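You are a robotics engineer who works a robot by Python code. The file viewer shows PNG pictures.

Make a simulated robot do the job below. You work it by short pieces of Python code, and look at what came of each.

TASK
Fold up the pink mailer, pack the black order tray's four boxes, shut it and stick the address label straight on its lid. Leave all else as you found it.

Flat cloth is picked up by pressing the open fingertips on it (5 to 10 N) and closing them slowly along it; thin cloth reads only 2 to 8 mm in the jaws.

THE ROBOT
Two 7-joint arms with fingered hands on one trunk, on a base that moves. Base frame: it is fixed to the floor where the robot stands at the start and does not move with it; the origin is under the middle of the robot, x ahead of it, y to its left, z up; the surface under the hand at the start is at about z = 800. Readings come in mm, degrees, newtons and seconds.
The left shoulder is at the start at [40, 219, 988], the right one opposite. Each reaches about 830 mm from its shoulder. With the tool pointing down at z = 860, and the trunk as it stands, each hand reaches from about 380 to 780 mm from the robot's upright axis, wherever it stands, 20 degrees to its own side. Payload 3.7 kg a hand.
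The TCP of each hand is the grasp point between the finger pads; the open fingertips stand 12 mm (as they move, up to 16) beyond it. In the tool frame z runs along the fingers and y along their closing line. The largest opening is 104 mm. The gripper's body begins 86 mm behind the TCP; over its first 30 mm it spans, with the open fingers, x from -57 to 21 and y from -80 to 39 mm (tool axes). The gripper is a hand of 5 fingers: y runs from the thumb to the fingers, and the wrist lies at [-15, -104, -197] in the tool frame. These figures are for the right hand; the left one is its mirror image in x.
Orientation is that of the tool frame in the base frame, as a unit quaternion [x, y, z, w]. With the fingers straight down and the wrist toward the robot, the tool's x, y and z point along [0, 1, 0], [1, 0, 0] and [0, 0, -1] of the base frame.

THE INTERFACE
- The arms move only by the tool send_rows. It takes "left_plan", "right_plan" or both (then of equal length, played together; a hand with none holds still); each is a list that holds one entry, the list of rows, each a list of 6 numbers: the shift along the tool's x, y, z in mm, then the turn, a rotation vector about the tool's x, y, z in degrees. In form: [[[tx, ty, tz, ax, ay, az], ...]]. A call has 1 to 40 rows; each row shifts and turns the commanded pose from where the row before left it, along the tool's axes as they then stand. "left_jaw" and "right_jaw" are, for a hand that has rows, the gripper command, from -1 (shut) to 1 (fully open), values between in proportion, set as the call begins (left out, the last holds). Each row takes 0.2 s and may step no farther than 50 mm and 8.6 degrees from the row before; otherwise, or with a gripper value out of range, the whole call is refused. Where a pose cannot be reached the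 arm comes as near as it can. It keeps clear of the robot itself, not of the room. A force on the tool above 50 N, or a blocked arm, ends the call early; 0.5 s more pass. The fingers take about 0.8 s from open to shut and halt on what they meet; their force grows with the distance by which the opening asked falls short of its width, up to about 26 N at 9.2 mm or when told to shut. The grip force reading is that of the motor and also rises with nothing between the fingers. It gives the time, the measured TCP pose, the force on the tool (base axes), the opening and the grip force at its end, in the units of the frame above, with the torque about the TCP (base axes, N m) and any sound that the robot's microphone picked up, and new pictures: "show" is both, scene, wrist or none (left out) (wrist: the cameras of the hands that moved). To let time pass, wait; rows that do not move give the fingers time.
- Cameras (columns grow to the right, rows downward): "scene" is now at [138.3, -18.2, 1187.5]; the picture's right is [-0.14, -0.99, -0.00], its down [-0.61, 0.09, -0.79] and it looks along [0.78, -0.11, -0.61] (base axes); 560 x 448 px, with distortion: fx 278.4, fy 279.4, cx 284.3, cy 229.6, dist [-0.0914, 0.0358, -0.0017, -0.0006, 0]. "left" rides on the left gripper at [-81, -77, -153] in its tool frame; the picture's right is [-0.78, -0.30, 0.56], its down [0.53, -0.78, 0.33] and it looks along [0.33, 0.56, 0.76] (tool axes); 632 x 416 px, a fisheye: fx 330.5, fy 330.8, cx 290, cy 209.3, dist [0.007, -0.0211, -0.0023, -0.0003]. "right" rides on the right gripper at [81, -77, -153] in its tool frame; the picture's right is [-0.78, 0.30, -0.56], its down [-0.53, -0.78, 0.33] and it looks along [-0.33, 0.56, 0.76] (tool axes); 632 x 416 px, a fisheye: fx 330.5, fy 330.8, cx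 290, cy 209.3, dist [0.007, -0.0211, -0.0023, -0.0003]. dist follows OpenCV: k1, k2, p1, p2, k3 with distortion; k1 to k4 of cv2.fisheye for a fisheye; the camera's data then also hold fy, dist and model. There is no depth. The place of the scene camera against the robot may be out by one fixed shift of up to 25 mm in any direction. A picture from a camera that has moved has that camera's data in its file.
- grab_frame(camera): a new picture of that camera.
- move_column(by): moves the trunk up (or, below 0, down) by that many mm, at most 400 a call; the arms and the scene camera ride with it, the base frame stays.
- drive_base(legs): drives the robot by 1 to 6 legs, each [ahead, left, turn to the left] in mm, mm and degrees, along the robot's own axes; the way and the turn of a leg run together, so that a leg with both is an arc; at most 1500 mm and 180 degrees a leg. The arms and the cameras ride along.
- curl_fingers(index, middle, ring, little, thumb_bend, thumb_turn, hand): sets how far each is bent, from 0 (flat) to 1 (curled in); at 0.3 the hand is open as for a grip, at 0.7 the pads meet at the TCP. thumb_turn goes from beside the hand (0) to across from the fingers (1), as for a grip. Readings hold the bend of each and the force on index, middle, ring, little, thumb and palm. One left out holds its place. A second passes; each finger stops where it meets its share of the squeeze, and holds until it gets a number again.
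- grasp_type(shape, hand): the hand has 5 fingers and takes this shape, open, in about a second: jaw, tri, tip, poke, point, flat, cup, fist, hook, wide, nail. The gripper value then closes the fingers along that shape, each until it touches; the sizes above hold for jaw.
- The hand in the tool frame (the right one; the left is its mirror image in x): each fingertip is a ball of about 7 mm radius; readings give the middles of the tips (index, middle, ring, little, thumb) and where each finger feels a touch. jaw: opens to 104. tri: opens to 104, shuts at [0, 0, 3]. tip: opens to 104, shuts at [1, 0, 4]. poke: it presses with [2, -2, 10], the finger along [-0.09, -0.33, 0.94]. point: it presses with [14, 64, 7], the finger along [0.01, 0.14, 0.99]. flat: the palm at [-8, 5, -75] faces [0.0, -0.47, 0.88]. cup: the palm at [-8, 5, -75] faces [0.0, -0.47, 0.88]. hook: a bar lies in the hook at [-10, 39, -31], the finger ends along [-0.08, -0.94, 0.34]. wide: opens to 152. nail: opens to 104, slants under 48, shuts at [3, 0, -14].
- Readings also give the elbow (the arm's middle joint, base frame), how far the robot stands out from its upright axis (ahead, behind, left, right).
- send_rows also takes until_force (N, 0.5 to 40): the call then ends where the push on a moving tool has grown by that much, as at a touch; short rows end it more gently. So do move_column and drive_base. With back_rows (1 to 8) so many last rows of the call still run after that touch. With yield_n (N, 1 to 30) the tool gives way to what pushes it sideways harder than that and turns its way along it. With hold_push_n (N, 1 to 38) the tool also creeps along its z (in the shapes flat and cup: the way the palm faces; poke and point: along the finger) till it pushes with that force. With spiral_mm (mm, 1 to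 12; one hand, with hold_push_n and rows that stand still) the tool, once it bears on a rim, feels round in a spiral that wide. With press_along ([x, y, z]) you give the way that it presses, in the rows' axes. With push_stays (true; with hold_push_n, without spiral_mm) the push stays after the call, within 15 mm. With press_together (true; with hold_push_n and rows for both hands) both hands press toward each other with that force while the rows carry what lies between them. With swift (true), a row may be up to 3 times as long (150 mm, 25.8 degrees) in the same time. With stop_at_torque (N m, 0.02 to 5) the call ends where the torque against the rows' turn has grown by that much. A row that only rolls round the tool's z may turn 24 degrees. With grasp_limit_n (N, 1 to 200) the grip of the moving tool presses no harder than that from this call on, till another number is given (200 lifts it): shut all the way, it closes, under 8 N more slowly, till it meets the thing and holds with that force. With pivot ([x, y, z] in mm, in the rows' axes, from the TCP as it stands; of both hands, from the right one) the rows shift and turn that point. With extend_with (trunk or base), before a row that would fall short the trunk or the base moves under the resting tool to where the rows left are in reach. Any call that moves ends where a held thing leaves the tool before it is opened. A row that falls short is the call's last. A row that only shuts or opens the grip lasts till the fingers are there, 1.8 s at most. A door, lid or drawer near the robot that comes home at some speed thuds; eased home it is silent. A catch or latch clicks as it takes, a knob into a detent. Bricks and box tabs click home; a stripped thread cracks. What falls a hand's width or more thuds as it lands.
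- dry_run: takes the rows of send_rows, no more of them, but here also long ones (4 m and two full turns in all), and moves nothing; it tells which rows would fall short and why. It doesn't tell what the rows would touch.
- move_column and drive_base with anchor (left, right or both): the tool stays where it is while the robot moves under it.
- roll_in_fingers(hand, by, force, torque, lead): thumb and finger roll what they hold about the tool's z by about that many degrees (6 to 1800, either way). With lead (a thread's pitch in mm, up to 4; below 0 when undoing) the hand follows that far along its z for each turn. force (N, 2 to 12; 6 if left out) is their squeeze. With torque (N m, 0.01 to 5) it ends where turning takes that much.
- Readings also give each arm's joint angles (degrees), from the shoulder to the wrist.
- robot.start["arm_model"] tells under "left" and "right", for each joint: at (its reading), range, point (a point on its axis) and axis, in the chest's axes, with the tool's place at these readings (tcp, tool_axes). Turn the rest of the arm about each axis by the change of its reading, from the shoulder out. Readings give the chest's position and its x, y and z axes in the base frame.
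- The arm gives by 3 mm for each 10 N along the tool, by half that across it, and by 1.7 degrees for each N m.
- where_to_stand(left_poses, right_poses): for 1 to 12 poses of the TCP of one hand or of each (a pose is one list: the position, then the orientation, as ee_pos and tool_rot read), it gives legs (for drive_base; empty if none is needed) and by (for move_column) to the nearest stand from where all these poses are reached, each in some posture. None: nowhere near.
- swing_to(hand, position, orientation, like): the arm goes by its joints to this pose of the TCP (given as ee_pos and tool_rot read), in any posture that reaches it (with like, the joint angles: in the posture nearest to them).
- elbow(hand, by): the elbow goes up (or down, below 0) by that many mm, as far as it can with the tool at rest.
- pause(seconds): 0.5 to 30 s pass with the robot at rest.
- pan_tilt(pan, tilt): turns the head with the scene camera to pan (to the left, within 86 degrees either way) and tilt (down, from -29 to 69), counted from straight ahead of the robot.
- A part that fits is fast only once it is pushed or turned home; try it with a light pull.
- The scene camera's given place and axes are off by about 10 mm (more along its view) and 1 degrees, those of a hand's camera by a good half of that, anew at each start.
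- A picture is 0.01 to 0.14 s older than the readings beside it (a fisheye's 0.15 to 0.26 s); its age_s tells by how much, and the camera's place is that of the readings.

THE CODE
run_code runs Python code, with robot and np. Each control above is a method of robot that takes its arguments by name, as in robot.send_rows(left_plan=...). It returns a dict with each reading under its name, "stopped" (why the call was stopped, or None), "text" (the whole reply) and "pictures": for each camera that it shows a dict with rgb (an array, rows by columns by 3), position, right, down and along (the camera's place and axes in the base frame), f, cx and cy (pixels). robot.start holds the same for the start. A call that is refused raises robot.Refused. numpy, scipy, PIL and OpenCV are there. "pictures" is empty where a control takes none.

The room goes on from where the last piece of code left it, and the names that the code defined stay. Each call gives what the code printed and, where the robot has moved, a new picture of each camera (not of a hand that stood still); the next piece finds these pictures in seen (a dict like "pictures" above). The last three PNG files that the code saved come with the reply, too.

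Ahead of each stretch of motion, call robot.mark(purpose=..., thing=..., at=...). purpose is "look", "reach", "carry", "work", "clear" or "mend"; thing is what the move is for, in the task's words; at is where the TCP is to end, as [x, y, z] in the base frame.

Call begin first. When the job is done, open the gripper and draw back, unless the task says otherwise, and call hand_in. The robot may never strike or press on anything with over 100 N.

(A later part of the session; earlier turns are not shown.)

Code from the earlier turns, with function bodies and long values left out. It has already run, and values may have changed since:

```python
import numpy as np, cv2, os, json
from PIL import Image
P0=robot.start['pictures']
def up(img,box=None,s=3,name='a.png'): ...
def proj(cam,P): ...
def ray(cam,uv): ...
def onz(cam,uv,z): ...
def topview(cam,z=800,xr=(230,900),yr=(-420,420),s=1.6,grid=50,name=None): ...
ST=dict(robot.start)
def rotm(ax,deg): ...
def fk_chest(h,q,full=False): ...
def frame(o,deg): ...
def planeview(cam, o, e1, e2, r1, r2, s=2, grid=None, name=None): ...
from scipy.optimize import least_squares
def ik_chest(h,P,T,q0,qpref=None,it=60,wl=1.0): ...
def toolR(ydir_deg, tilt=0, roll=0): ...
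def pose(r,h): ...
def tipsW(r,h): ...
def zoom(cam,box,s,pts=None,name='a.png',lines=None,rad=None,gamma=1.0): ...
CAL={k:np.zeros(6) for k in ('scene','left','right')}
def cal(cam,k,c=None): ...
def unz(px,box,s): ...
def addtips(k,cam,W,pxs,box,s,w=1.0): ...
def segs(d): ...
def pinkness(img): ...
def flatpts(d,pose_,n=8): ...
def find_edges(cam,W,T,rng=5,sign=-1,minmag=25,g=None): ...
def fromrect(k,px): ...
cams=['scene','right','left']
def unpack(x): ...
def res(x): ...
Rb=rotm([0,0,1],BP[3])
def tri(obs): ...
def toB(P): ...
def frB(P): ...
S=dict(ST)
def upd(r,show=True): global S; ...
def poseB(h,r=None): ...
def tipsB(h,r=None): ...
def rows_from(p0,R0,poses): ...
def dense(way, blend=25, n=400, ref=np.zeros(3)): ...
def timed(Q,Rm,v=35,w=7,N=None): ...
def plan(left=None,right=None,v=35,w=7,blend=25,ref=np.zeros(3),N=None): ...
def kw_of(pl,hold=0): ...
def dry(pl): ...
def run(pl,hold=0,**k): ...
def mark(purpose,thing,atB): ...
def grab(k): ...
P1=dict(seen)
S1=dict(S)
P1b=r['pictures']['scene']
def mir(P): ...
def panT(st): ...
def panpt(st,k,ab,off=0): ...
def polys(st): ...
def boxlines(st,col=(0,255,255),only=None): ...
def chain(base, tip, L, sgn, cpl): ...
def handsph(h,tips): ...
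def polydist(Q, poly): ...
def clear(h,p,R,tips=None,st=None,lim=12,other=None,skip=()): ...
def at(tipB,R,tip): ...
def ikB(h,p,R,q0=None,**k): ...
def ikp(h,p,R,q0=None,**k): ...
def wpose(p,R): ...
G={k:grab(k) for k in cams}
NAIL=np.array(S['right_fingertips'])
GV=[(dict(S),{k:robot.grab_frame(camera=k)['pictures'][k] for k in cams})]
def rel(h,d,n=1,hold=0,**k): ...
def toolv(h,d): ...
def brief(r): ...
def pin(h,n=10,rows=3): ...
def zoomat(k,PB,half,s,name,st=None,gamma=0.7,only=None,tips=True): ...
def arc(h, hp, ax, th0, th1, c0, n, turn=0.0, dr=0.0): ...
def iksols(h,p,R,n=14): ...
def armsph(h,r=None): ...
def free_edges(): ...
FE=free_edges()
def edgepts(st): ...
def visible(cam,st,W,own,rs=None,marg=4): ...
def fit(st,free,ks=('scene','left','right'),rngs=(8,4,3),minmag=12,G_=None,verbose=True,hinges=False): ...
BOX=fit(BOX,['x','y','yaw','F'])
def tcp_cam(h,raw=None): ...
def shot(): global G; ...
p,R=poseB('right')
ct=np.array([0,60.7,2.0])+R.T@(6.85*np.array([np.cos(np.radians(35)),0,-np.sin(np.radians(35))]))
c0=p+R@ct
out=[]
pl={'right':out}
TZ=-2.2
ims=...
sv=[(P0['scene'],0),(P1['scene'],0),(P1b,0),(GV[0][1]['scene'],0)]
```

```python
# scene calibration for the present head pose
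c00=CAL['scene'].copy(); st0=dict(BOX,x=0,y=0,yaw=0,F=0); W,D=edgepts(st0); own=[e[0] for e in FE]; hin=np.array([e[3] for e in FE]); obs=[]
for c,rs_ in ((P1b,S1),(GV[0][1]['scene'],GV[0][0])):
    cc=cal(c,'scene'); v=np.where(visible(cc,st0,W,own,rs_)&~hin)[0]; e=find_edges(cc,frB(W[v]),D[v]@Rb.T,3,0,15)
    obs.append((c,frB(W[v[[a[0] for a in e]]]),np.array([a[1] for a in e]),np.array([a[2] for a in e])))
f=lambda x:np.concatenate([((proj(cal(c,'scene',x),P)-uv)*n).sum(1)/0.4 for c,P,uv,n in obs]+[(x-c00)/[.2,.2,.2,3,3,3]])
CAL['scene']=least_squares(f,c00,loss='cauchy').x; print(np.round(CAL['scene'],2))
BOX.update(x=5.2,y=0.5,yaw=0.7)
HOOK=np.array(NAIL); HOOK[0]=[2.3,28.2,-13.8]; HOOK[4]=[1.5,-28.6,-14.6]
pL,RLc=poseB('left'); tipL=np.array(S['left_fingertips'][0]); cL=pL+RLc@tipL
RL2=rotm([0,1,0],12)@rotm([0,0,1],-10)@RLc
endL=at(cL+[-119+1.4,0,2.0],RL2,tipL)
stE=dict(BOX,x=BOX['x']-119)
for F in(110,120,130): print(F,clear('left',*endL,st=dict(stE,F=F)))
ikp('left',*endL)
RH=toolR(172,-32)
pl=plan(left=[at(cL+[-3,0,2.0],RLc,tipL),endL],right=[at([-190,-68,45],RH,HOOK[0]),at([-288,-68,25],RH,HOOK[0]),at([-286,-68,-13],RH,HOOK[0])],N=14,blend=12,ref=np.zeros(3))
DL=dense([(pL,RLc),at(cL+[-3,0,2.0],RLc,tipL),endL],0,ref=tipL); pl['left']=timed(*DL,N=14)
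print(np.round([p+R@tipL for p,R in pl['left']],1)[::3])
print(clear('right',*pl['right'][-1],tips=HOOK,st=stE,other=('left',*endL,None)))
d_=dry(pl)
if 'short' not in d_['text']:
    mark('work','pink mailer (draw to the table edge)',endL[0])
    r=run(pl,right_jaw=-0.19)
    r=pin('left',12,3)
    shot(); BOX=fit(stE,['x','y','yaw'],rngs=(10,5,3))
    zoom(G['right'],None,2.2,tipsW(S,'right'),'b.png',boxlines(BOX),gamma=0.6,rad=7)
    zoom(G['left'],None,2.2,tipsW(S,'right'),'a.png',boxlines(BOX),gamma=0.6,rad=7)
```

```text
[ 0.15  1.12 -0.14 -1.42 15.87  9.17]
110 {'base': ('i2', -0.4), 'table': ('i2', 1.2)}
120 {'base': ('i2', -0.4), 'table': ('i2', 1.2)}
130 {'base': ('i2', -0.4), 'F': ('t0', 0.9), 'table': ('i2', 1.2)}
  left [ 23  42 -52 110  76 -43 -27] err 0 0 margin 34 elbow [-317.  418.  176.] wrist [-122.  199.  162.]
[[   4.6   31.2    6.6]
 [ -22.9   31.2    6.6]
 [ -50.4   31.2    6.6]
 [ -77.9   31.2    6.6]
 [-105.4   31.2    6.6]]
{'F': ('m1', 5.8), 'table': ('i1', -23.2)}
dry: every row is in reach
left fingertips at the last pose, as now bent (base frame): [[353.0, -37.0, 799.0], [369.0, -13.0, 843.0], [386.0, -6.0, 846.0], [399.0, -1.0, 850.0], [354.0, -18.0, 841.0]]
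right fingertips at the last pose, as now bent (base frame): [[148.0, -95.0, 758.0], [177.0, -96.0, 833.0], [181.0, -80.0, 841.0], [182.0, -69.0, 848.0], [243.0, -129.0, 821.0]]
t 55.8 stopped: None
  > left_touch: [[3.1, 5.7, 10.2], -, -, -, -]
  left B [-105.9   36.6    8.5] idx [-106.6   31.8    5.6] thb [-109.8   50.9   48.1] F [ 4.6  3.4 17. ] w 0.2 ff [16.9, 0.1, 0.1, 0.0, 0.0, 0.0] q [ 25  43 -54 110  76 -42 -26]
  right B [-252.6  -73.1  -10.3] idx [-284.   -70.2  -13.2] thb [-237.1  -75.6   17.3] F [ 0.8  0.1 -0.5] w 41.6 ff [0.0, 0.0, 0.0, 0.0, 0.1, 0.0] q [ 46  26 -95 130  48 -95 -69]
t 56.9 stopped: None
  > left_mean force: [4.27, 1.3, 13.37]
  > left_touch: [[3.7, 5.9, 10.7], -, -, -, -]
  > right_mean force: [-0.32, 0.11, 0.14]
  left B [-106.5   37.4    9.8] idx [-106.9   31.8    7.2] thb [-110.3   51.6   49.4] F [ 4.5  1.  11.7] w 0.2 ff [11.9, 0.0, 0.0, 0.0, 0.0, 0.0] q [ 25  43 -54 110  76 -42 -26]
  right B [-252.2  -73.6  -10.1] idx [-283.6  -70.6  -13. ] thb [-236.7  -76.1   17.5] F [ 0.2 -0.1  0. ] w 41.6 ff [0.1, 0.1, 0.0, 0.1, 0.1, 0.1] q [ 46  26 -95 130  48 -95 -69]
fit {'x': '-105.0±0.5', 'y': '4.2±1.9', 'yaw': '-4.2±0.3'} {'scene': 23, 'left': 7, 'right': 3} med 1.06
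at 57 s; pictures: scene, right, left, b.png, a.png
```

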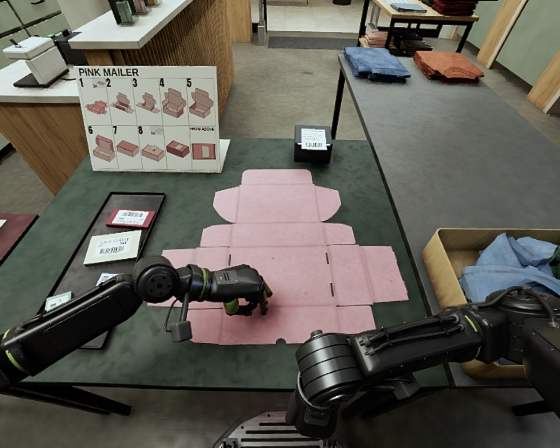

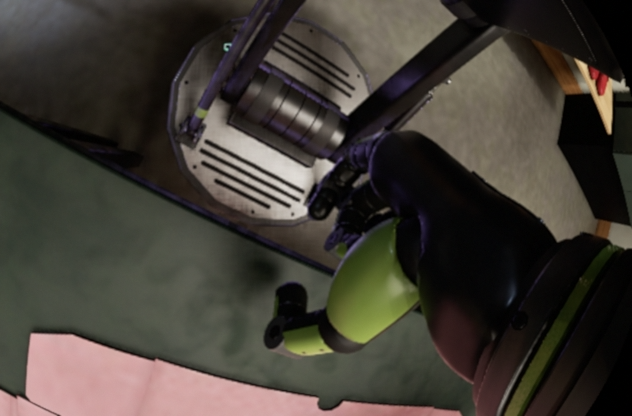

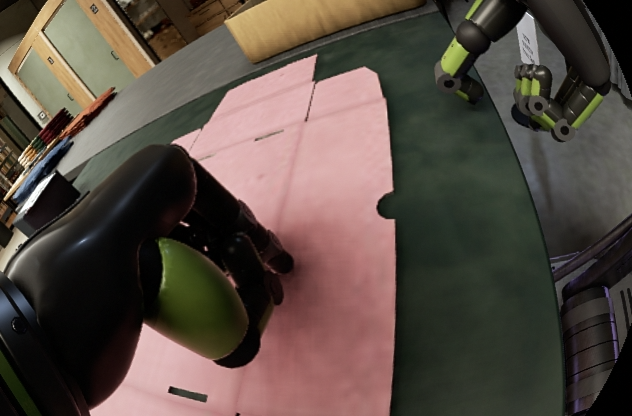

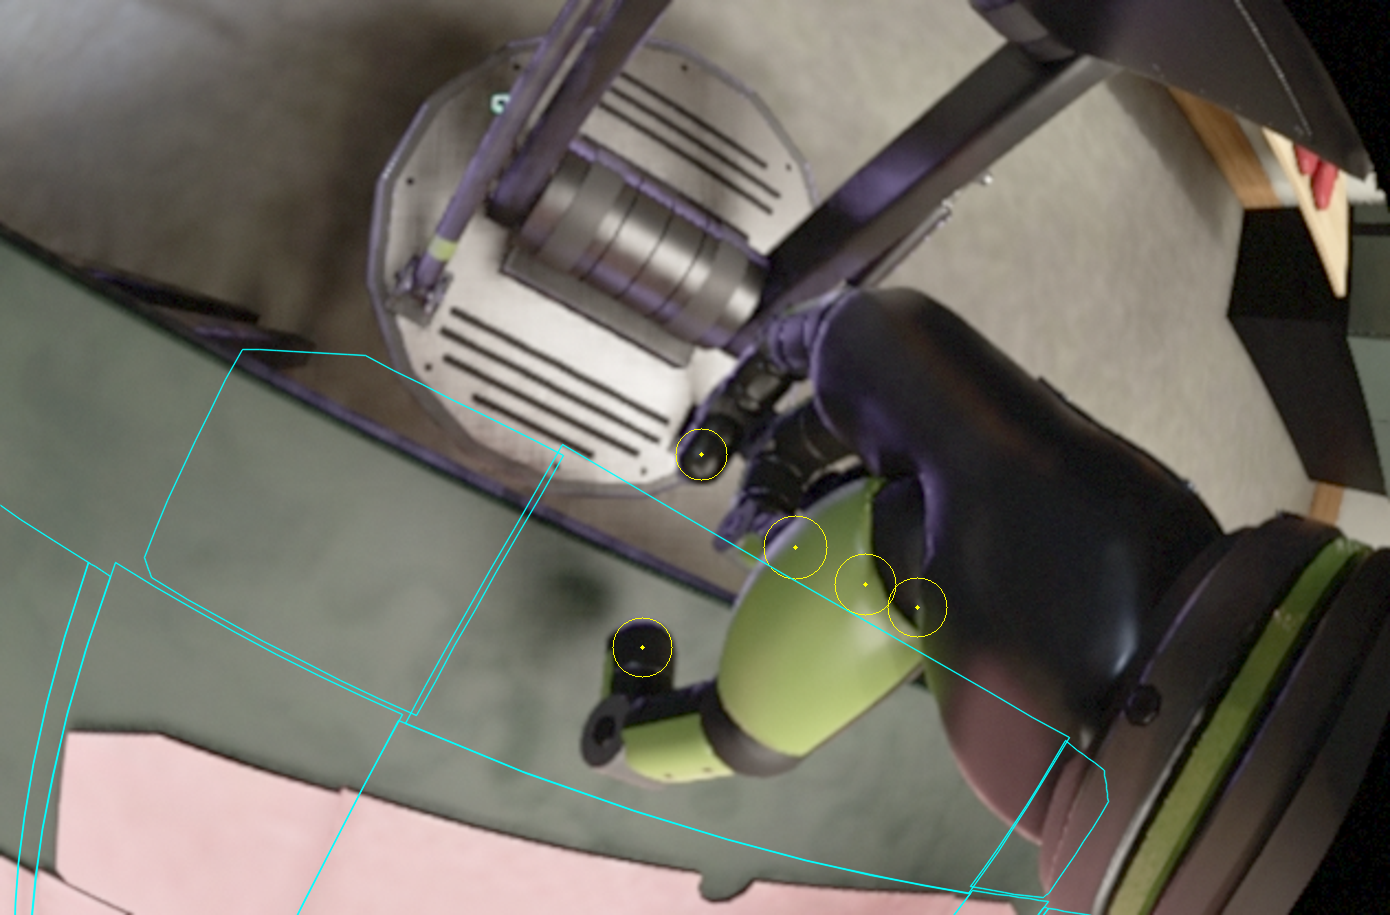

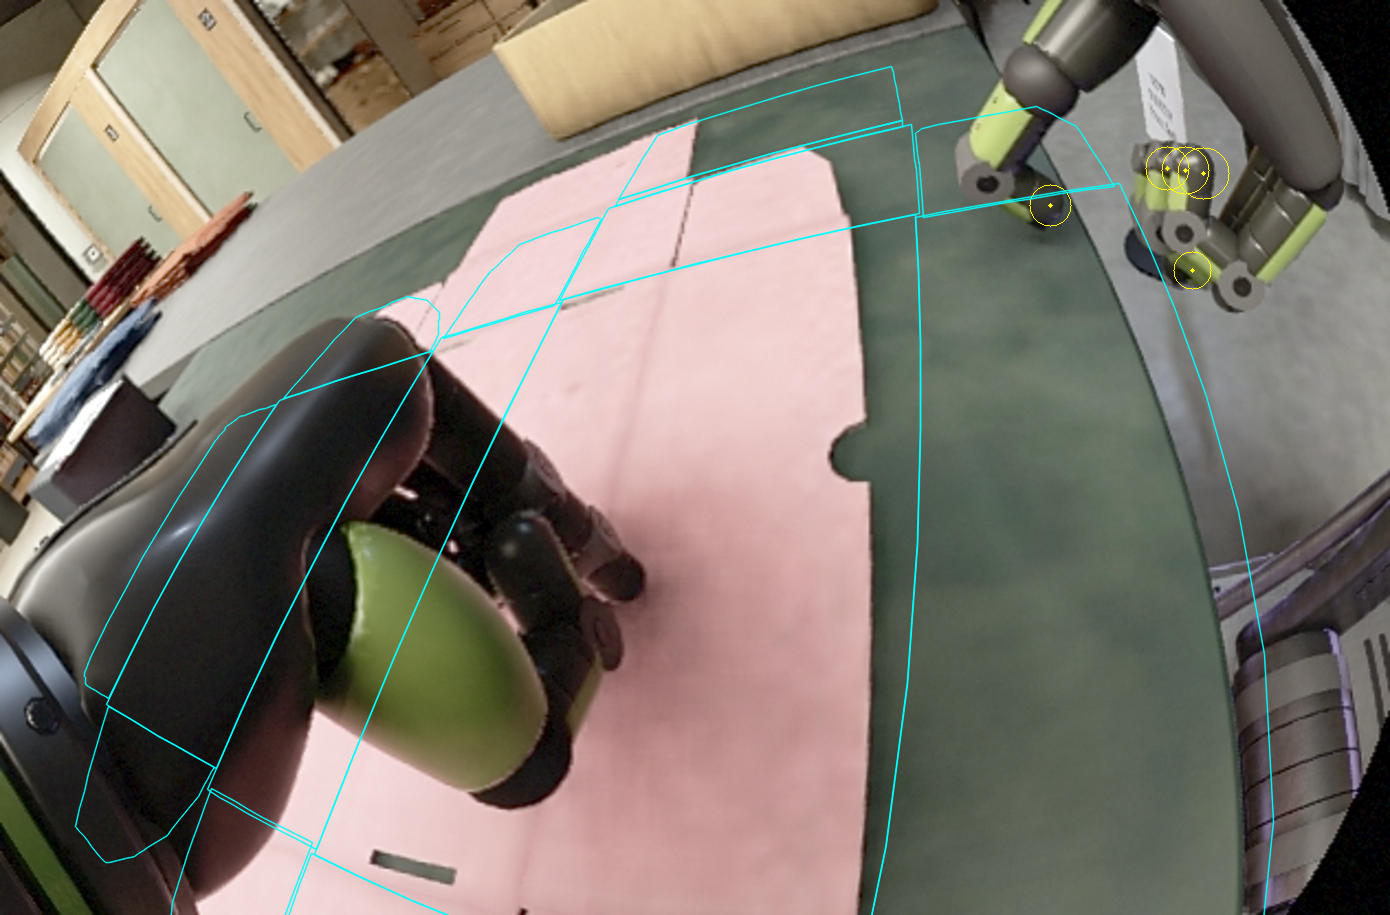

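```python
print(S['left_fingertips'])
best=None
for x_ in(-10,-20,-30):
    b_=fit(dict(BOX,x=x_,y=0,yaw=0),['x','y','yaw'],rngs=(10,5,3))
BOX=fit(dict(BOX,x=-20,y=0,yaw=0),['x','y','yaw'],rngs=(10,6,4,3))
JAW_L=np.array(ST['left_fingertips']); JAW_R=np.array(ST['right_fingertips'])
zoom(G['scene'],(100,130,460,400),3.5,None,'a.png',boxlines(BOX))
tgt=(np.array([BOX['x']+8,52,18.]),toolR(-90,0))
print(clear('left',tgt[0]-[0,0,7],tgt[1],tips=JAW_L,st=dict(BOX,F=125)))
ikp('left',*tgt)
```

```text
[[-1.8, 4.0, 4.4], [8.8, -3.5, -47.1], [25.2, -7.3, -54.7], [37.2, -8.0, -62.7], [-6.1, -2.9, -41.7]]
fit {'x': '-13.3±0.2', 'y': '-1.4±0.5', 'yaw': '1.4±0.1'} {'scene': 135, 'left': 51, 'right': 22} med 0.31
fit {'x': '-13.3±0.2', 'y': '-1.4±0.5', 'yaw': '1.4±0.1'} {'scene': 135, 'left': 51, 'right': 22} med 0.31
fit {'x': '-13.3±0.2', 'y': '-1.4±0.5', 'yaw': '1.4±0.1'} {'scene': 135, 'left': 51, 'right': 21} med 0.31
fit {'x': '-13.3±0.2', 'y': '-1.4±0.5', 'yaw': '1.4±0.1'} {'scene': 135, 'left': 51, 'right': 22} med 0.31
{'base': ('m2', -0.2), 'oL': ('t2', 6.8), 'table': ('m2', 1.4)}
  left [ 50  31 -63  86  83 -65 -48] err 0 0 margin 50 elbow [-201.  361.  221.] wrist [ 10. 156. 215.]
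at 57 s; pictures: a.png
```

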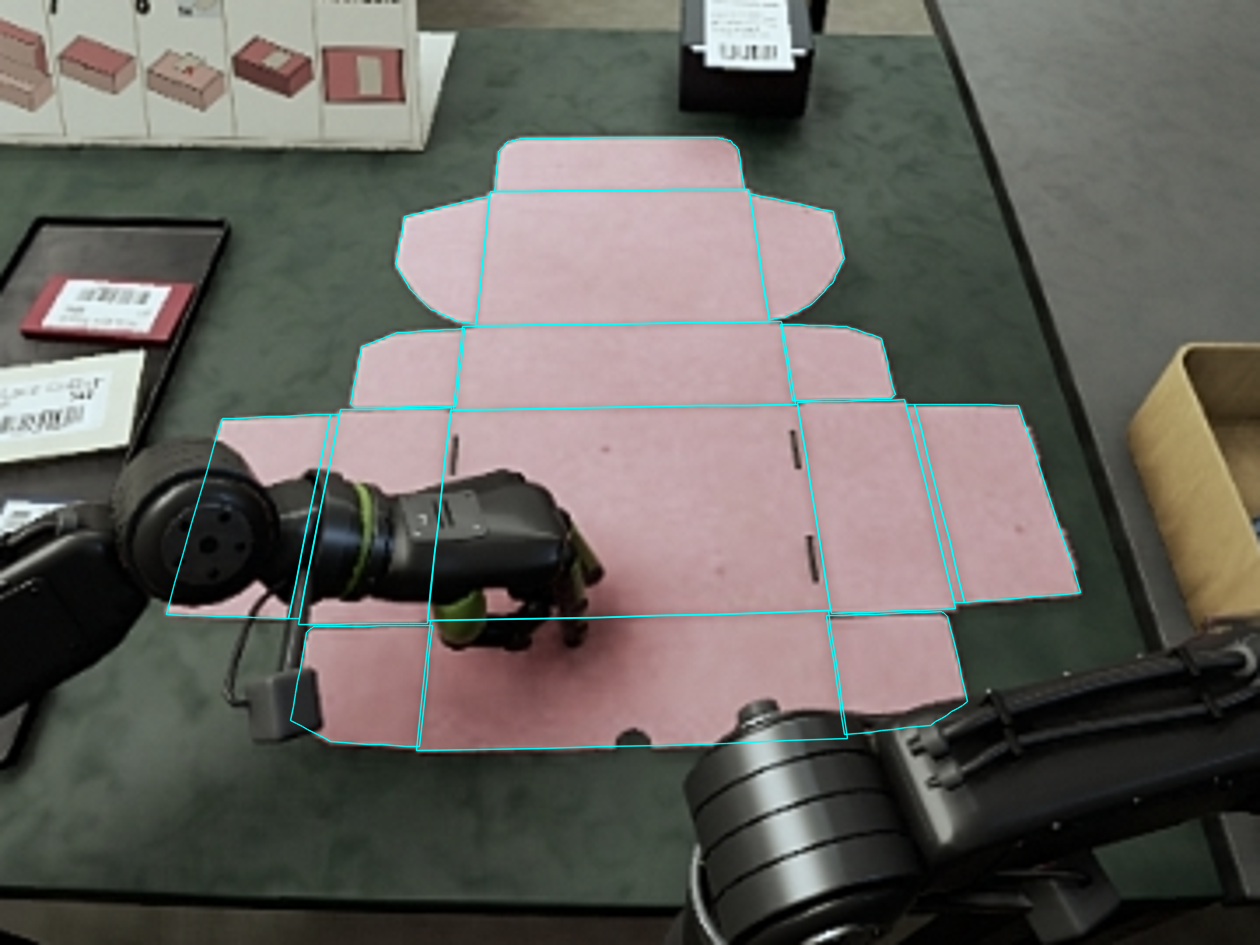

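```python
mark('mend','pink mailer base (hold down)',tgt[0])
p,R=poseB('left')
pl=plan(left=[(p+[8,0,16],R),(np.array([BOX['x']+8,50,24.]),toolR(-90,0))],v=30,w=7,blend=10)
r=run(pl)
r=upd(robot.grasp_type(shape='jaw',hand='left'),False)
r=rel('left',[0,0,-16],8,until_force=4)
r=pin('left',10,4); print(S['left_fingertips'])
dx=-271-panpt(BOX,'F',(-157.5,-70))[0]-2; print(dx)
p,R=poseB('left'); pl=plan(left=[(p+[dx,0,0],R)],v=12)
mark('work','pink mailer (draw to the table edge)',pl['left'][-1][0])
r=run(pl,hold=1,hold_push_n=10,press_along=toolv('left',[0,0,-1]),push_stays=True)
shot(); BOX=fit(dict(BOX,x=BOX['x']+dx+2),['x','y','yaw'],rngs=(10,6,4,3))
zoom(G['right'],None,2.2,tipsW(S,'right'),'b.png',boxlines(BOX),gamma=0.6,rad=7)
zoom(G['left'],None,2.2,tipsW(S,'right'),'a.png',boxlines(BOX),gamma=0.6,rad=7)
```

```text
t 59.2 stopped: None
  left B [-10.6  51.5  15.4] idx [-13.8  51.   12.4] thb [-16.1  54.2  57.2] F [-0.3 -0.1 -0.1] w 0.2 ff [0.0, 0.1, 0.0, 0.0, 0.0, 0.0] q [ 48  29 -61  86  81 -67 -48]
  right B [-252.1  -74.8  -10.7] idx [-283.6  -71.9  -13.6] thb [-236.7  -77.3   16.9] F [0.6 0.5 0.1] w 41.6 ff [0.1, 0.0, 0.0, 0.0, 0.0, 0.0] q [ 46  26 -95 130  48 -95 -68]
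t 61.5 stopped: stopped in row 5 (left hand): the force on the tool changed by as much as was asked; the commanded pose now lies on the row's line, as far along as the tool got
  > left_touch: [-, [13.2, 61.7, 11.7], -, -, -]
  left B [-10.   51.9  13.5] idx [-15.6  -7.2  10.3] thb [-10.3 110.4  11.9] F [-0.2  0.7  1.4] w 101.7 ff [0.1, 1.4, 0.1, 0.0, 0.0, 0.1] q [ 48  29 -61  86  81 -67 -49]
  right B [-251.9  -74.8  -10.8] idx [-283.4  -71.9  -13.7] thb [-236.5  -77.3   16.8] F [-0.3 -0.5 -0.7] w 41.6 ff [0.0, 0.0, 0.1, 0.0, 0.0, 0.1] q [ 46  26 -95 130  48 -95 -68]
t 62.6 stopped: None
  > left_mean force: [-0.31, 2.1, 6.94]
  > left_touch: [-, [11.6, 61.1, 11.7], -, -, -]
  > right_mean force: [0.19, 0.38, -0.17]
  left B [-9.6 49.5 13.4] idx [-15.1  -9.6  11. ] thb [ -9.9 108.   11. ] F [-1.1  2.   8.5] w 101.4 ff [0.0, 8.3, 0.0, 0.1, 0.0, 0.0] q [ 48  29 -60  86  82 -66 -50]
  right B [-252.3  -74.4  -10.7] idx [-283.8  -71.5  -13.6] thb [-236.9  -76.9   16.9] F [-0.   0.6 -0.4] w 41.6 ff [0.0, 0.0, 0.1, 0.0, 0.1, 0.1] q [ 46  26 -95 130  48 -95 -69]
[[-5.0, 59.2, 3.0], [9.7, 58.0, 4.4], [27.0, 59.2, 1.1], [41.3, 54.9, -18.1], [-0.8, -58.5, 1.9]]
-104.02296158283133
t 65.3 stopped: None
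  > left_touch: [-, [9.9, 60.6, 12.3], -, -, -]
  left B [-110.3   47.8   11.4] idx [-115.3  -11.4    9.6] thb [-109.9  107.9    7.7] F [ 4.7 -0.1 11.2] w 101.9 ff [0.1, 10.6, 0.1, 0.0, 0.1, 0.0] q [ 38  39 -62 110  72 -62 -35]
  right B [-252.   -74.8  -10.7] idx [-283.5  -71.8  -13.6] thb [-236.6  -77.3   16.9] F [-0.  -0.7  0.3] w 41.6 ff [0.0, 0.0, 0.0, 0.0, 0.0, 0.0] q [ 46  26 -95 130  48 -95 -69]
fit {'x': '-113.4±0.4', 'y': '-37.5±0.8', 'yaw': '3.0±0.2'} {'scene': 7, 'left': 12, 'right': 2} med 0.39
at 65 s; pictures: scene, left, b.png, a.png
```

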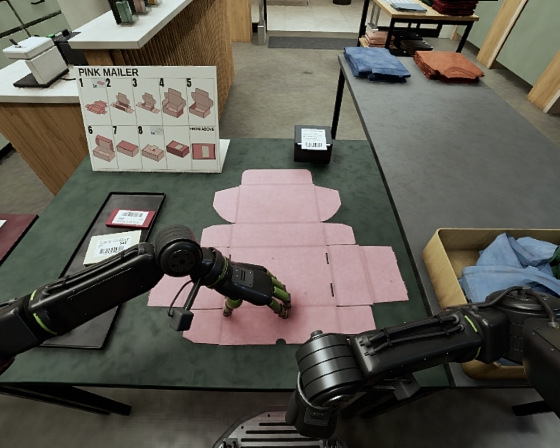

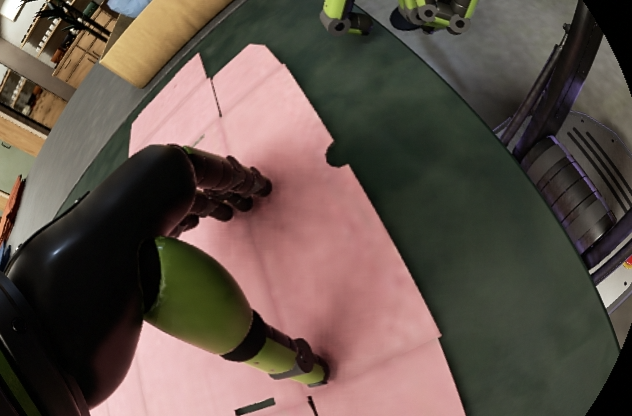

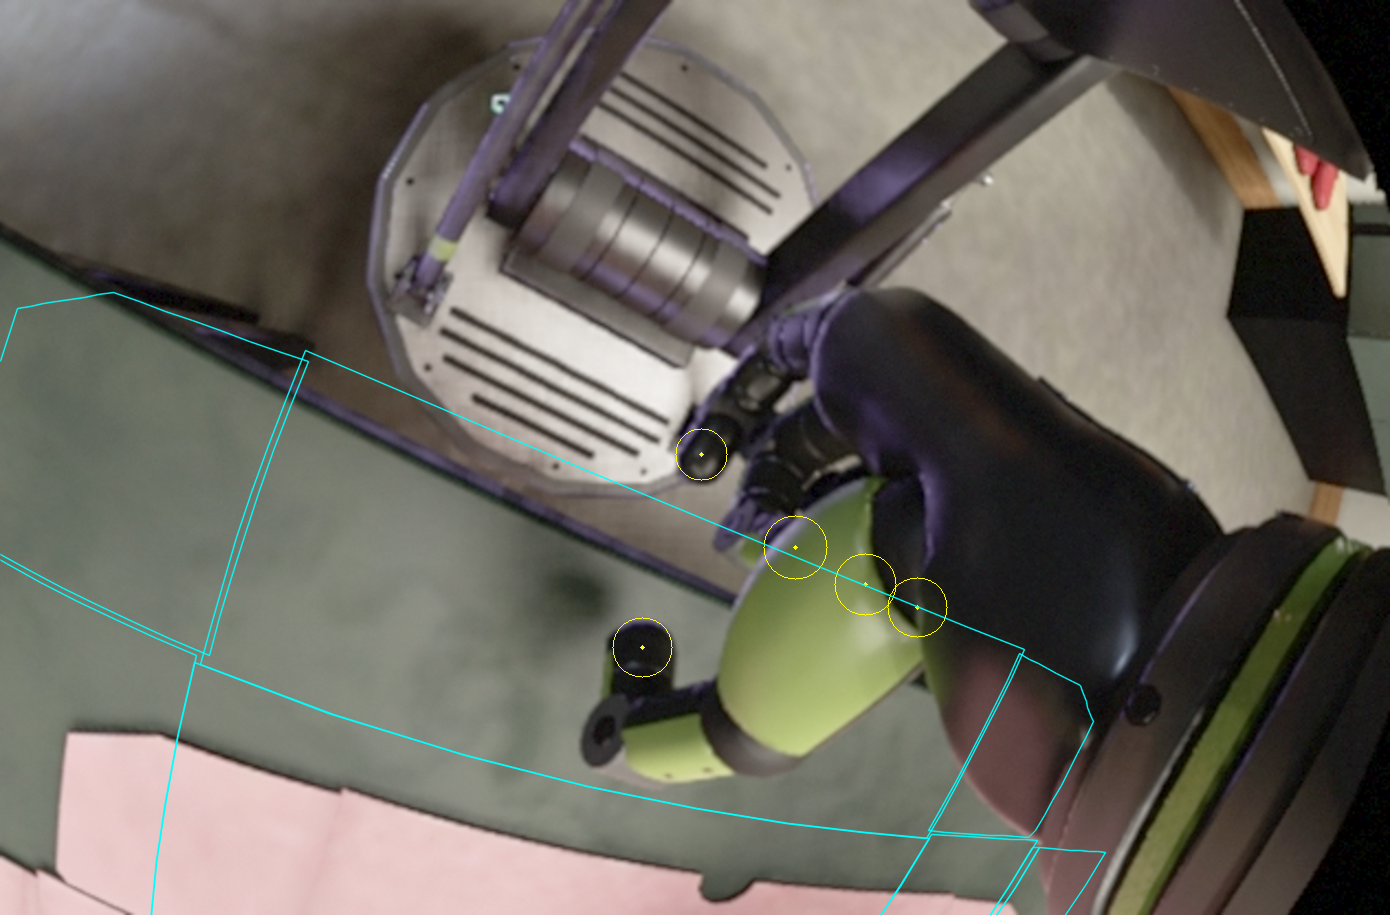

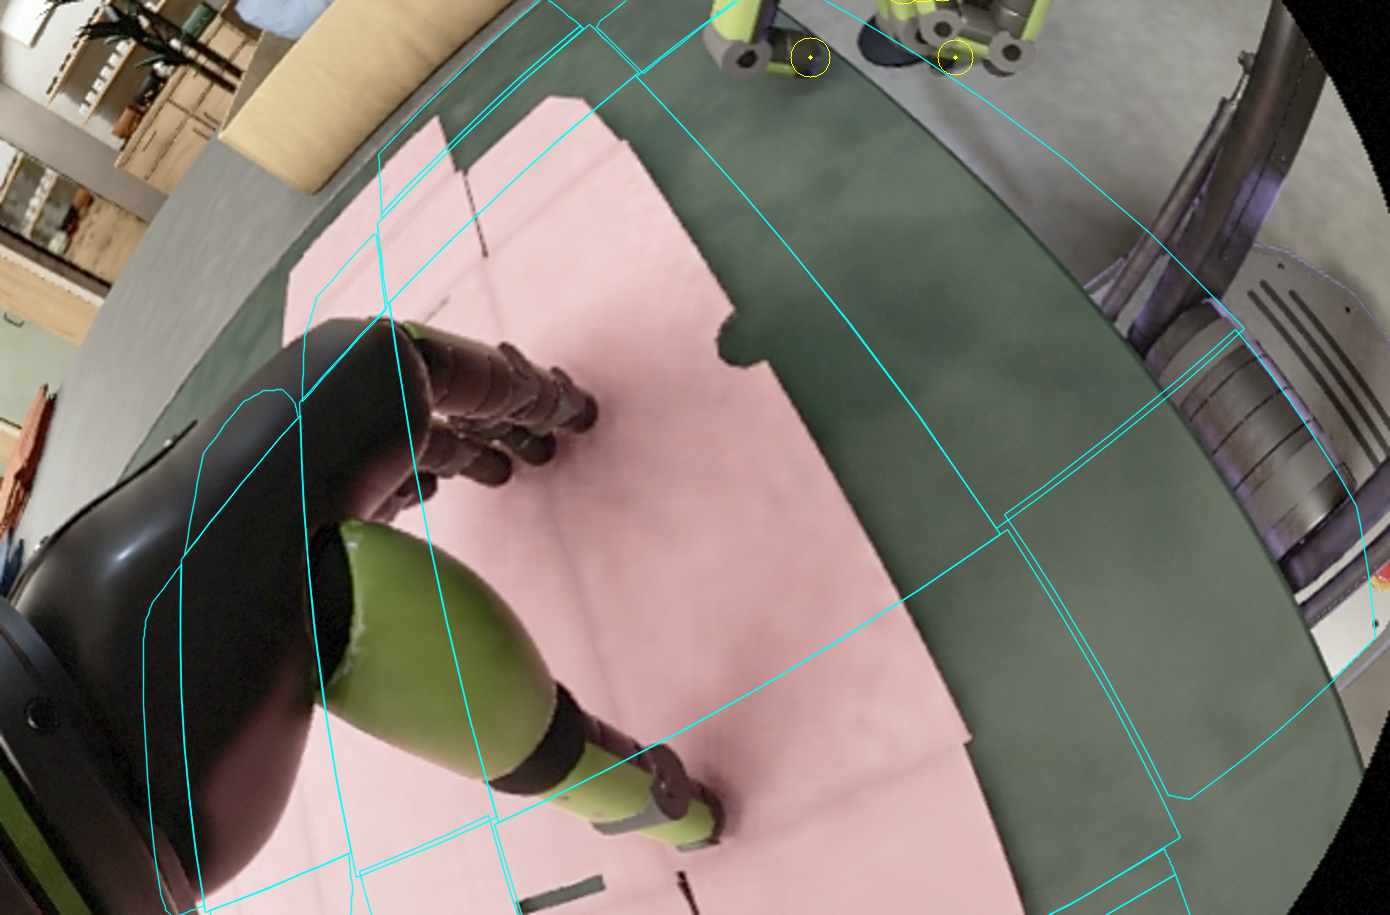

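```python
BOX=fit(dict(BOX,x=-13.3,y=-1.4,yaw=1.4),['x','y','yaw'])
HOOK=np.array(S['right_fingertips']); print(HOOK)
RN=toolR(143,-9)@rotm([0,1,0],9)
print('corner heights',[(RN@[sx*3.7,-4.3,7.5]).round(1) for sx in(1,-1)])
if (RN@[-3.7,0,0])[2]>0: RN=toolR(143,-9)@rotm([0,1,0],-9)
print('corner heights',[(RN@[sx*3.7,-4.3,7.5]).round(1) for sx in(1,-1)],'thumb',(RN@(HOOK[4]-HOOK[0])).round(1))
ea=panpt(BOX,'F',(-157.5,-38))[0]
tR=at([ea-14,-42,13],RN,HOOK[0]); pL,RLc=poseB('left'); tL=(np.array([BOX['x']+10,50,17.]),toolR(-90,-1))
print(clear('right',tR[0]-[0,0,7],RN,st=BOX,other=('left',*tL,None)))
pl=plan(left=[(pL+[3,0,10],RLc),(tL[0]+[-10,0,5],tL[1]),tL],right=[at([-280,-68,26],poseB('right')[1],HOOK[0]),at([ea-40,-48,26],RN,HOOK[0]),tR],v=25,blend=10)
d_=dry(pl)
if 'short' not in d_['text']:
    mark('mend','pink mailer front wall',tR[0])
    r=run(pl)
    r=rel('left',[0,0,-8],4,until_force=4)
    r=pin('left',16,5)
    r=rel('right',[0,0,-11],8,until_force=1.5); print(S['right_fingertips'][0])
    shot(); print(np.round(tipsB('right')[0],1)); b_=fit(BOX,['x','y','yaw'],('right',))
    zoomat('right',tipsB('right')[0],(90,70),6,'b.png',BOX,0.45)
    zoomat('left',tipsB('right')[0]+[20,0,0],(100,60),7,'a.png',BOX,0.55)
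```

```text
fit {'x': '-13.0±0.2', 'y': '-1.6±0.5', 'yaw': '1.5±0.1'} {'scene': 123, 'left': 49, 'right': 22} med 0.40
[[  1.4  28.3 -14.3]
 [ -9.2  -4.  -47.2]
 [-24.9  -7.  -55. ]
 [-36.6  -8.2 -60.9]
 [  0.3 -27.9 -15. ]]
corner heights [array([ 1.3, -7.1, -6.1]), array([ 5.9, -1.3, -7.2])]
corner heights [array([ 1.3, -7.1, -6.1]), array([ 5.9, -1.3, -7.2])] thumb [ 45.  -32.4   9.3]
{'F': ('i2', 7.7), 'table': ('i2', 0.6)}
dry: every row is in reach
left fingertips at the last pose, as now bent (base frame): [[440.0, -97.0, 805.0], [457.0, -99.0, 804.0], [473.0, -104.0, 806.0], [488.0, -105.0, 825.0], [472.0, 18.0, 811.0]]
right fingertips at the last pose, as now bent (base frame): [[268.0, -99.0, 814.0], [297.0, -109.0, 850.0], [311.0, -100.0, 856.0], [321.0, -92.0, 860.0], [305.0, -141.0, 824.0]]
t 67.8 stopped: None
  > left_touch: [-, [12.0, 63.4, 11.1], -, -, -]
  left B [-7.4 49.9 13.1] idx [-13.6  -9.1   9. ] thb [ -7.  109.7  12. ] F [-3.4  0.2  9.6] w 101.9 ff [0.1, 9.9, 0.0, 0.0, 0.0, 0.0] q [ 48  28 -60  85  80 -68 -49]
  right B [-159.4  -64.7    2. ] idx [-183.   -45.8   11.6] thb [-136.8  -79.7   21.7] F [0.4 0.7 0.3] w 41.6 ff [0.0, 0.1, 0.0, 0.0, 0.0, 0.0] q [ 49  25 -73 100  82 -93 -70]
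t 68.9 stopped: stopped in row 3 (left hand): the force on the tool changed by as much as was asked; the commanded pose now lies on the row's line, as far along as the tool got
  > left_touch: [-, [9.9, 61.2, 11.6], -, -, -]
  left B [-5.5 49.4 13.8] idx [-11.4  -9.6   9.5] thb [ -5.3 109.2  12.8] F [0.6 0.2 3.1] w 101.9 ff [0.1, 3.6, 0.1, 0.1, 0.0, 0.0] q [ 48  28 -60  85  80 -68 -49]
  right B [-159.4  -64.5    2.3] idx [-183.1  -45.6   11.9] thb [-136.9  -79.5   22. ] F [ 0.  -0.5  0. ] w 41.6 ff [0.0, 0.1, 0.1, 0.0, 0.0, 0.1] q [ 49  25 -73 100  82 -93 -69]
t 70.2 stopped: None
  > left_mean force: [1.01, 1.77, 12.3]
  > left_touch: [-, [10.8, 61.1, 10.5], -, -, -]
  > right_mean force: [-0.02, 0.0, 0.2]
  left B [-3.6 49.6 14. ] idx [-9.  -9.5 10.5] thb [ -3.9 109.4  12.2] F [ 0.4  2.9 16.7] w 100.5 ff [0.1, 16.4, 0.1, 0.0, 0.0, 0.0] q [ 48  28 -60  85  80 -68 -49]
  right B [-158.5  -64.2    3.2] idx [-182.1  -45.3   12.8] thb [-135.9  -79.2   22.9] F [ 0.2 -0.4 -0.1] w 41.6 ff [0.0, 0.0, 0.0, 0.0, 0.1, 0.1] q [ 49  25 -73 100  82 -93 -70]
t 72.4 stopped: stopped in row 8 (right hand): the force on the tool changed by as much as was asked; the commanded pose now lies on the row's line, as far along as the tool got
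  > left_touch: [-, [11.4, 62.4, 11.5], -, -, -]
  > right_touch: [[-0.5, 28.8, -7.1], -, -, -, -]
  left B [-4.  49.8 14.2] idx [-9.7 -9.3 10.5] thb [ -4.1 109.6  12.6] F [-0.8  2.6 15.6] w 100.9 ff [0.1, 15.3, 0.0, 0.0, 0.0, 0.0] q [ 48  28 -60  85  80 -68 -50]
  right B [-159.1  -65.5   -5.2] idx [-182.8  -46.6    4.4] thb [-136.5  -80.6   14.5] F [-0.5  0.2  0.7] w 41.9 ff [0.7, 0.0, 0.1, 0.0, 0.1, 0.1] q [ 48  24 -73  99  82 -92 -70]
[1.4, 28.3, -14.3]
[-182.2  -42.7    5.4]
fit {'x': '-12.8±0.7', 'y': '4.6±0.7', 'yaw': '1.5±0.3'} {'right': 18} med 0.08
at 72 s; pictures: scene, right, left, b.png, a.png
```

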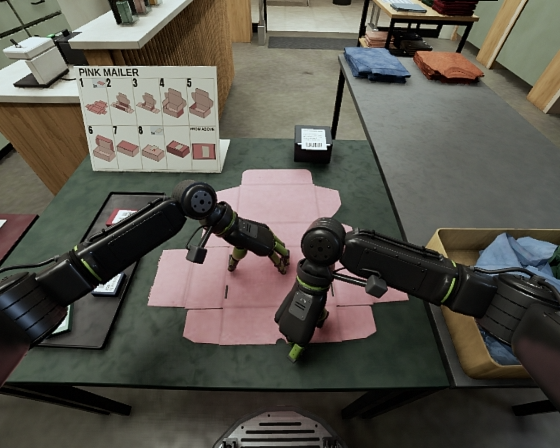

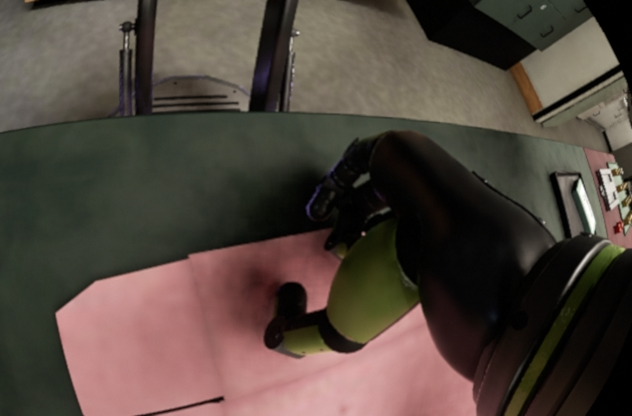

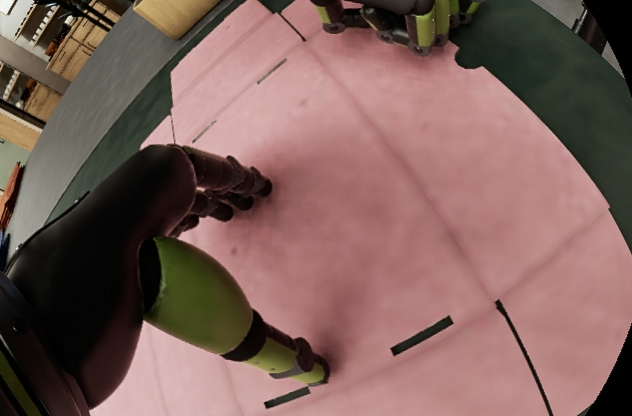

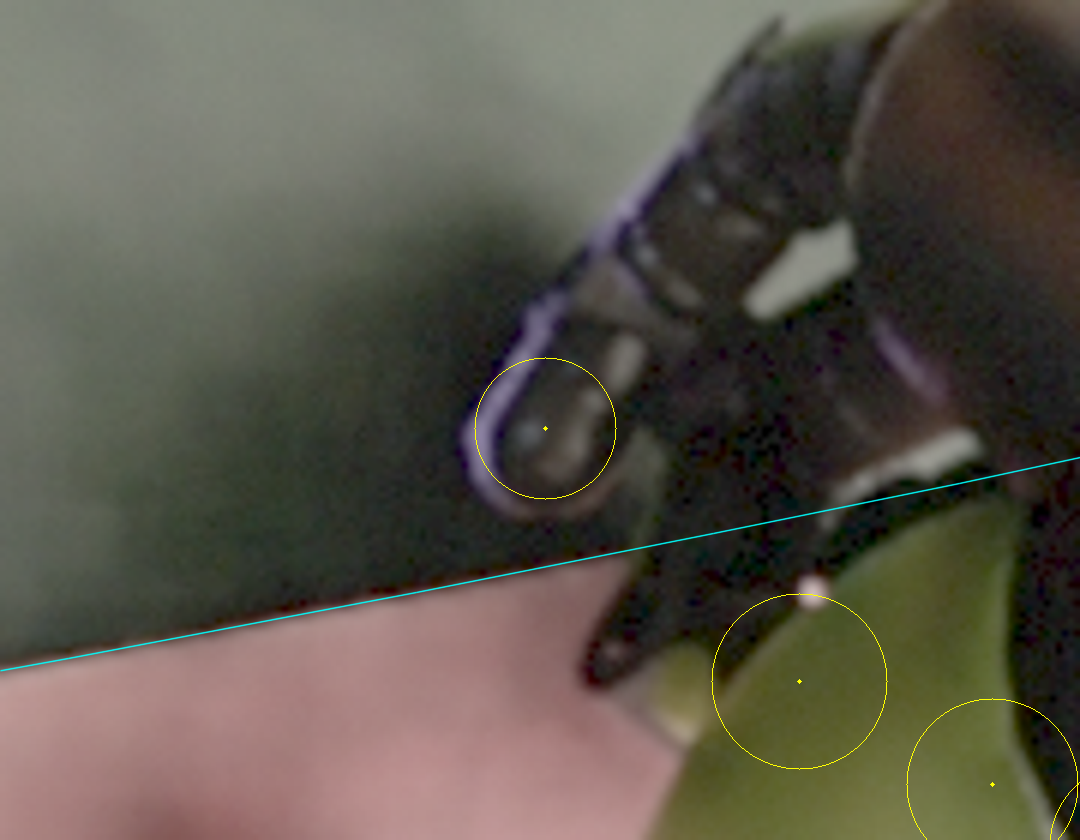

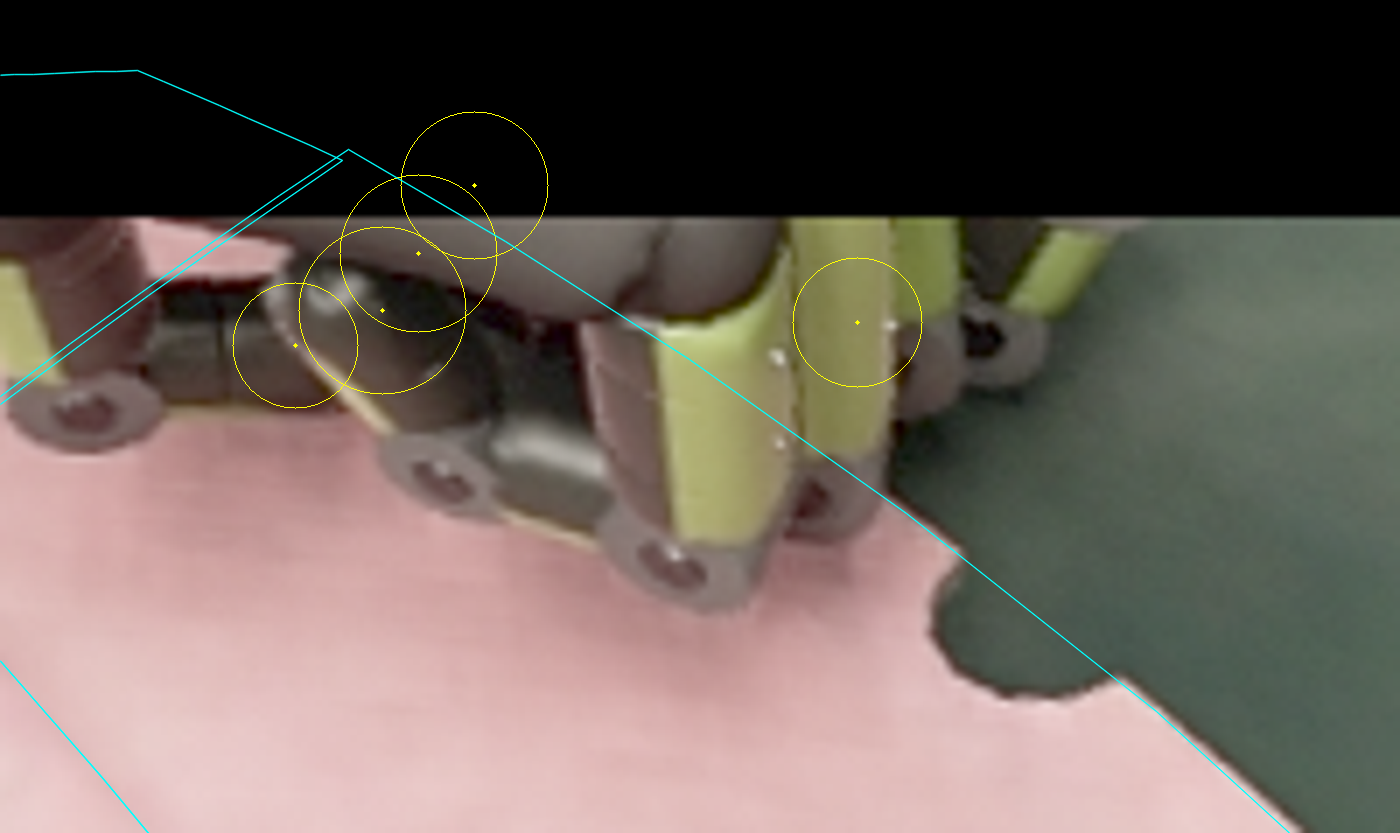

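```python
def shot():
    global G
    raw={k:robot.grab_frame(camera=k)['pictures'][k] for k in cams}
    GV.append((dict(S),raw)); G={k:cal(raw[k],k) for k in cams}; return G
def touchoff(h,i):
    t=S.get(h+'_touch'); 
    if t is None: return None
    if isinstance(t,str): t=eval(t.replace('-,','None,').replace('-]','None]'))
    if t[i] is None or isinstance(t[i],str): return None
    p,R=poseB(h); return np.round(R@(np.array(t[i],float)-S[h+'_fingertips'][i]),1)
mark('work','pink mailer front wall',[-147,-65,-5])
r=rel('right',[13,0,0],8,hold=3,hold_push_n=1.5,press_along=toolv('right',[0,0,-1])); print(S['right_fingertips'][0],repr(S['right_touch']))
print('offset B',touchoff('right',0))
shot(); b_=fit(BOX,['x','y','yaw'],('right',))
zoomat('right',tipsB('right')[0],(90,70),6,'b.png',b_,0.45)
```

```text
t 75.1 stopped: None
  > left_mean force: [1.4, 2.46, 15.43]
  > left_touch: [-, [9.7, 65.5, 10.3], -, -, -]
  > right_mean force: [-7.36, 0.0, 1.22]
  > right_touch: [[-2.9, 25.1, -6.0], -, -, -, -]
  left B [-4.  49.6 14.1] idx [-9.4 -9.5 10.5] thb [ -4.3 109.4  12.4] F [ 0.3  2.3 15.5] w 101.8 ff [0.0, 14.7, 0.1, 0.0, 0.1, 0.1] q [ 48  28 -60  85  80 -68 -50]
  right B [-148.3  -64.4   -3.2] idx [-172.5  -45.4    5.7] thb [-125.6  -79.4   16.4] F [-7.   0.2 -0.5] w 42.6 ff [6.7, 0.1, 0.0, 0.1, 0.1, 0.1] q [ 49  24 -73  96  82 -93 -72]
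[1.3, 29.0, -13.6] [[-2.9, 25.1, -6.0], None, None, None, None]
offset B [ 5.9 -0.7 -7.4]
fit {'x': '-10.4±0.7', 'y': '3.3±0.7', 'yaw': '1.5±0.3'} {'right': 23} med 0.07
at 75 s; pictures: scene, right, b.png
```

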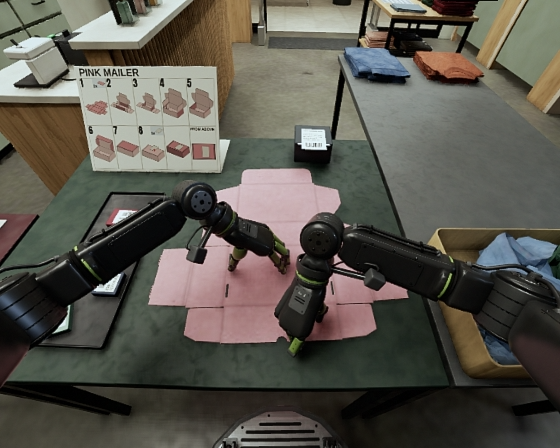

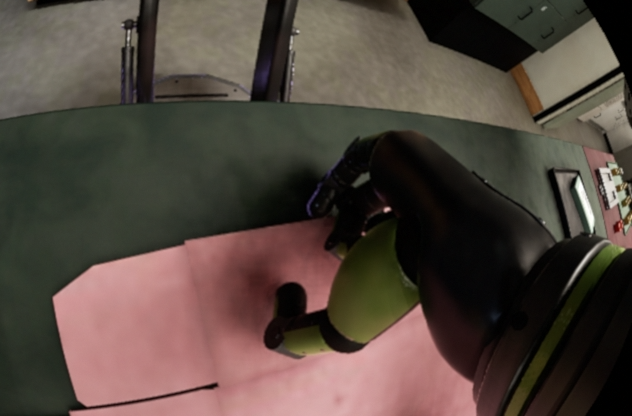

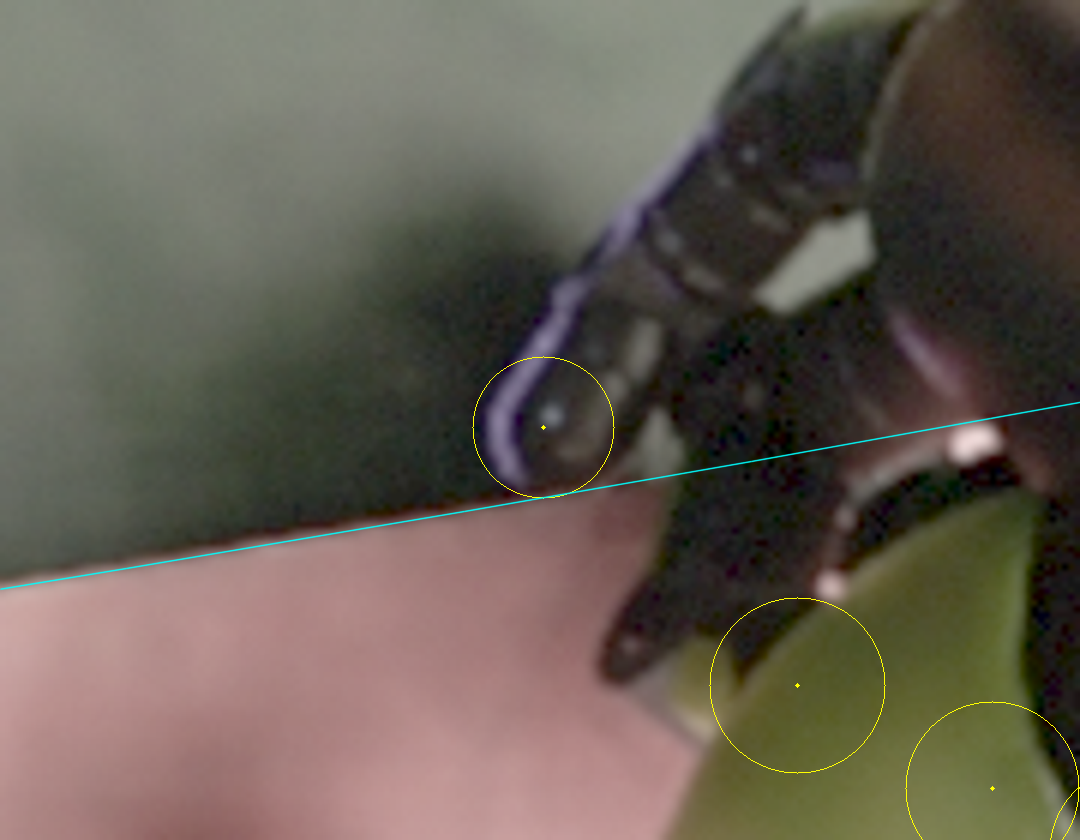

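```python
BOX['x']+=2.4
r=rel('right',[0.6,0,9],6,hold=2,hold_push_n=6,press_along=toolv('right',[1,0,-0.05])); print(S['right_fingertips'][0])
print('offset B',touchoff('right',0))
shot(); b_=fit(dict(BOX,F=5),['x','y','yaw','F'])
zoom(G['left'],None,2.2,None,'a.png',boxlines(dict(b_,F=0)),gamma=0.7)
```

```text
t 76.8 stopped: None
  > left_mean force: [2.22, -0.88, 15.16]
  > left_touch: [-, [9.4, 62.8, 11.5], -, -, -]
  > right_mean force: [-6.35, 2.11, -1.55]
  > right_touch: [[-2.7, 23.8, -6.2], -, -, -, -]
  left B [-4.1 47.2 13.2] idx [ -9.3 -11.9   9.9] thb [ -4.6 107.   11.2] F [ 2.2 -0.2 15.2] w 101.8 ff [0.1, 15.0, 0.0, 0.1, 0.1, 0.0] q [ 48  28 -60  85  80 -67 -49]
  right B [-149.7  -65.     4.4] idx [-172.8  -46.6   13.9] thb [-127.   -80.    24.1] F [-5.4 -0.4 -1.2] w 41.8 ff [6.1, 0.0, 0.0, 0.1, 0.0, 0.0] q [ 50  24 -73  97  83 -94 -71]
[1.3, 27.6, -14.1]
offset B [ 5.7 -0.9 -7.7]
fit {'x': '-10.5±0.2', 'y': '-2.5±0.4', 'yaw': '2.0±0.1', 'F': '5.1±0.4'} {'scene': 95, 'left': 45, 'right': 4} med 0.32
at 77 s; pictures: scene, right, a.png
```

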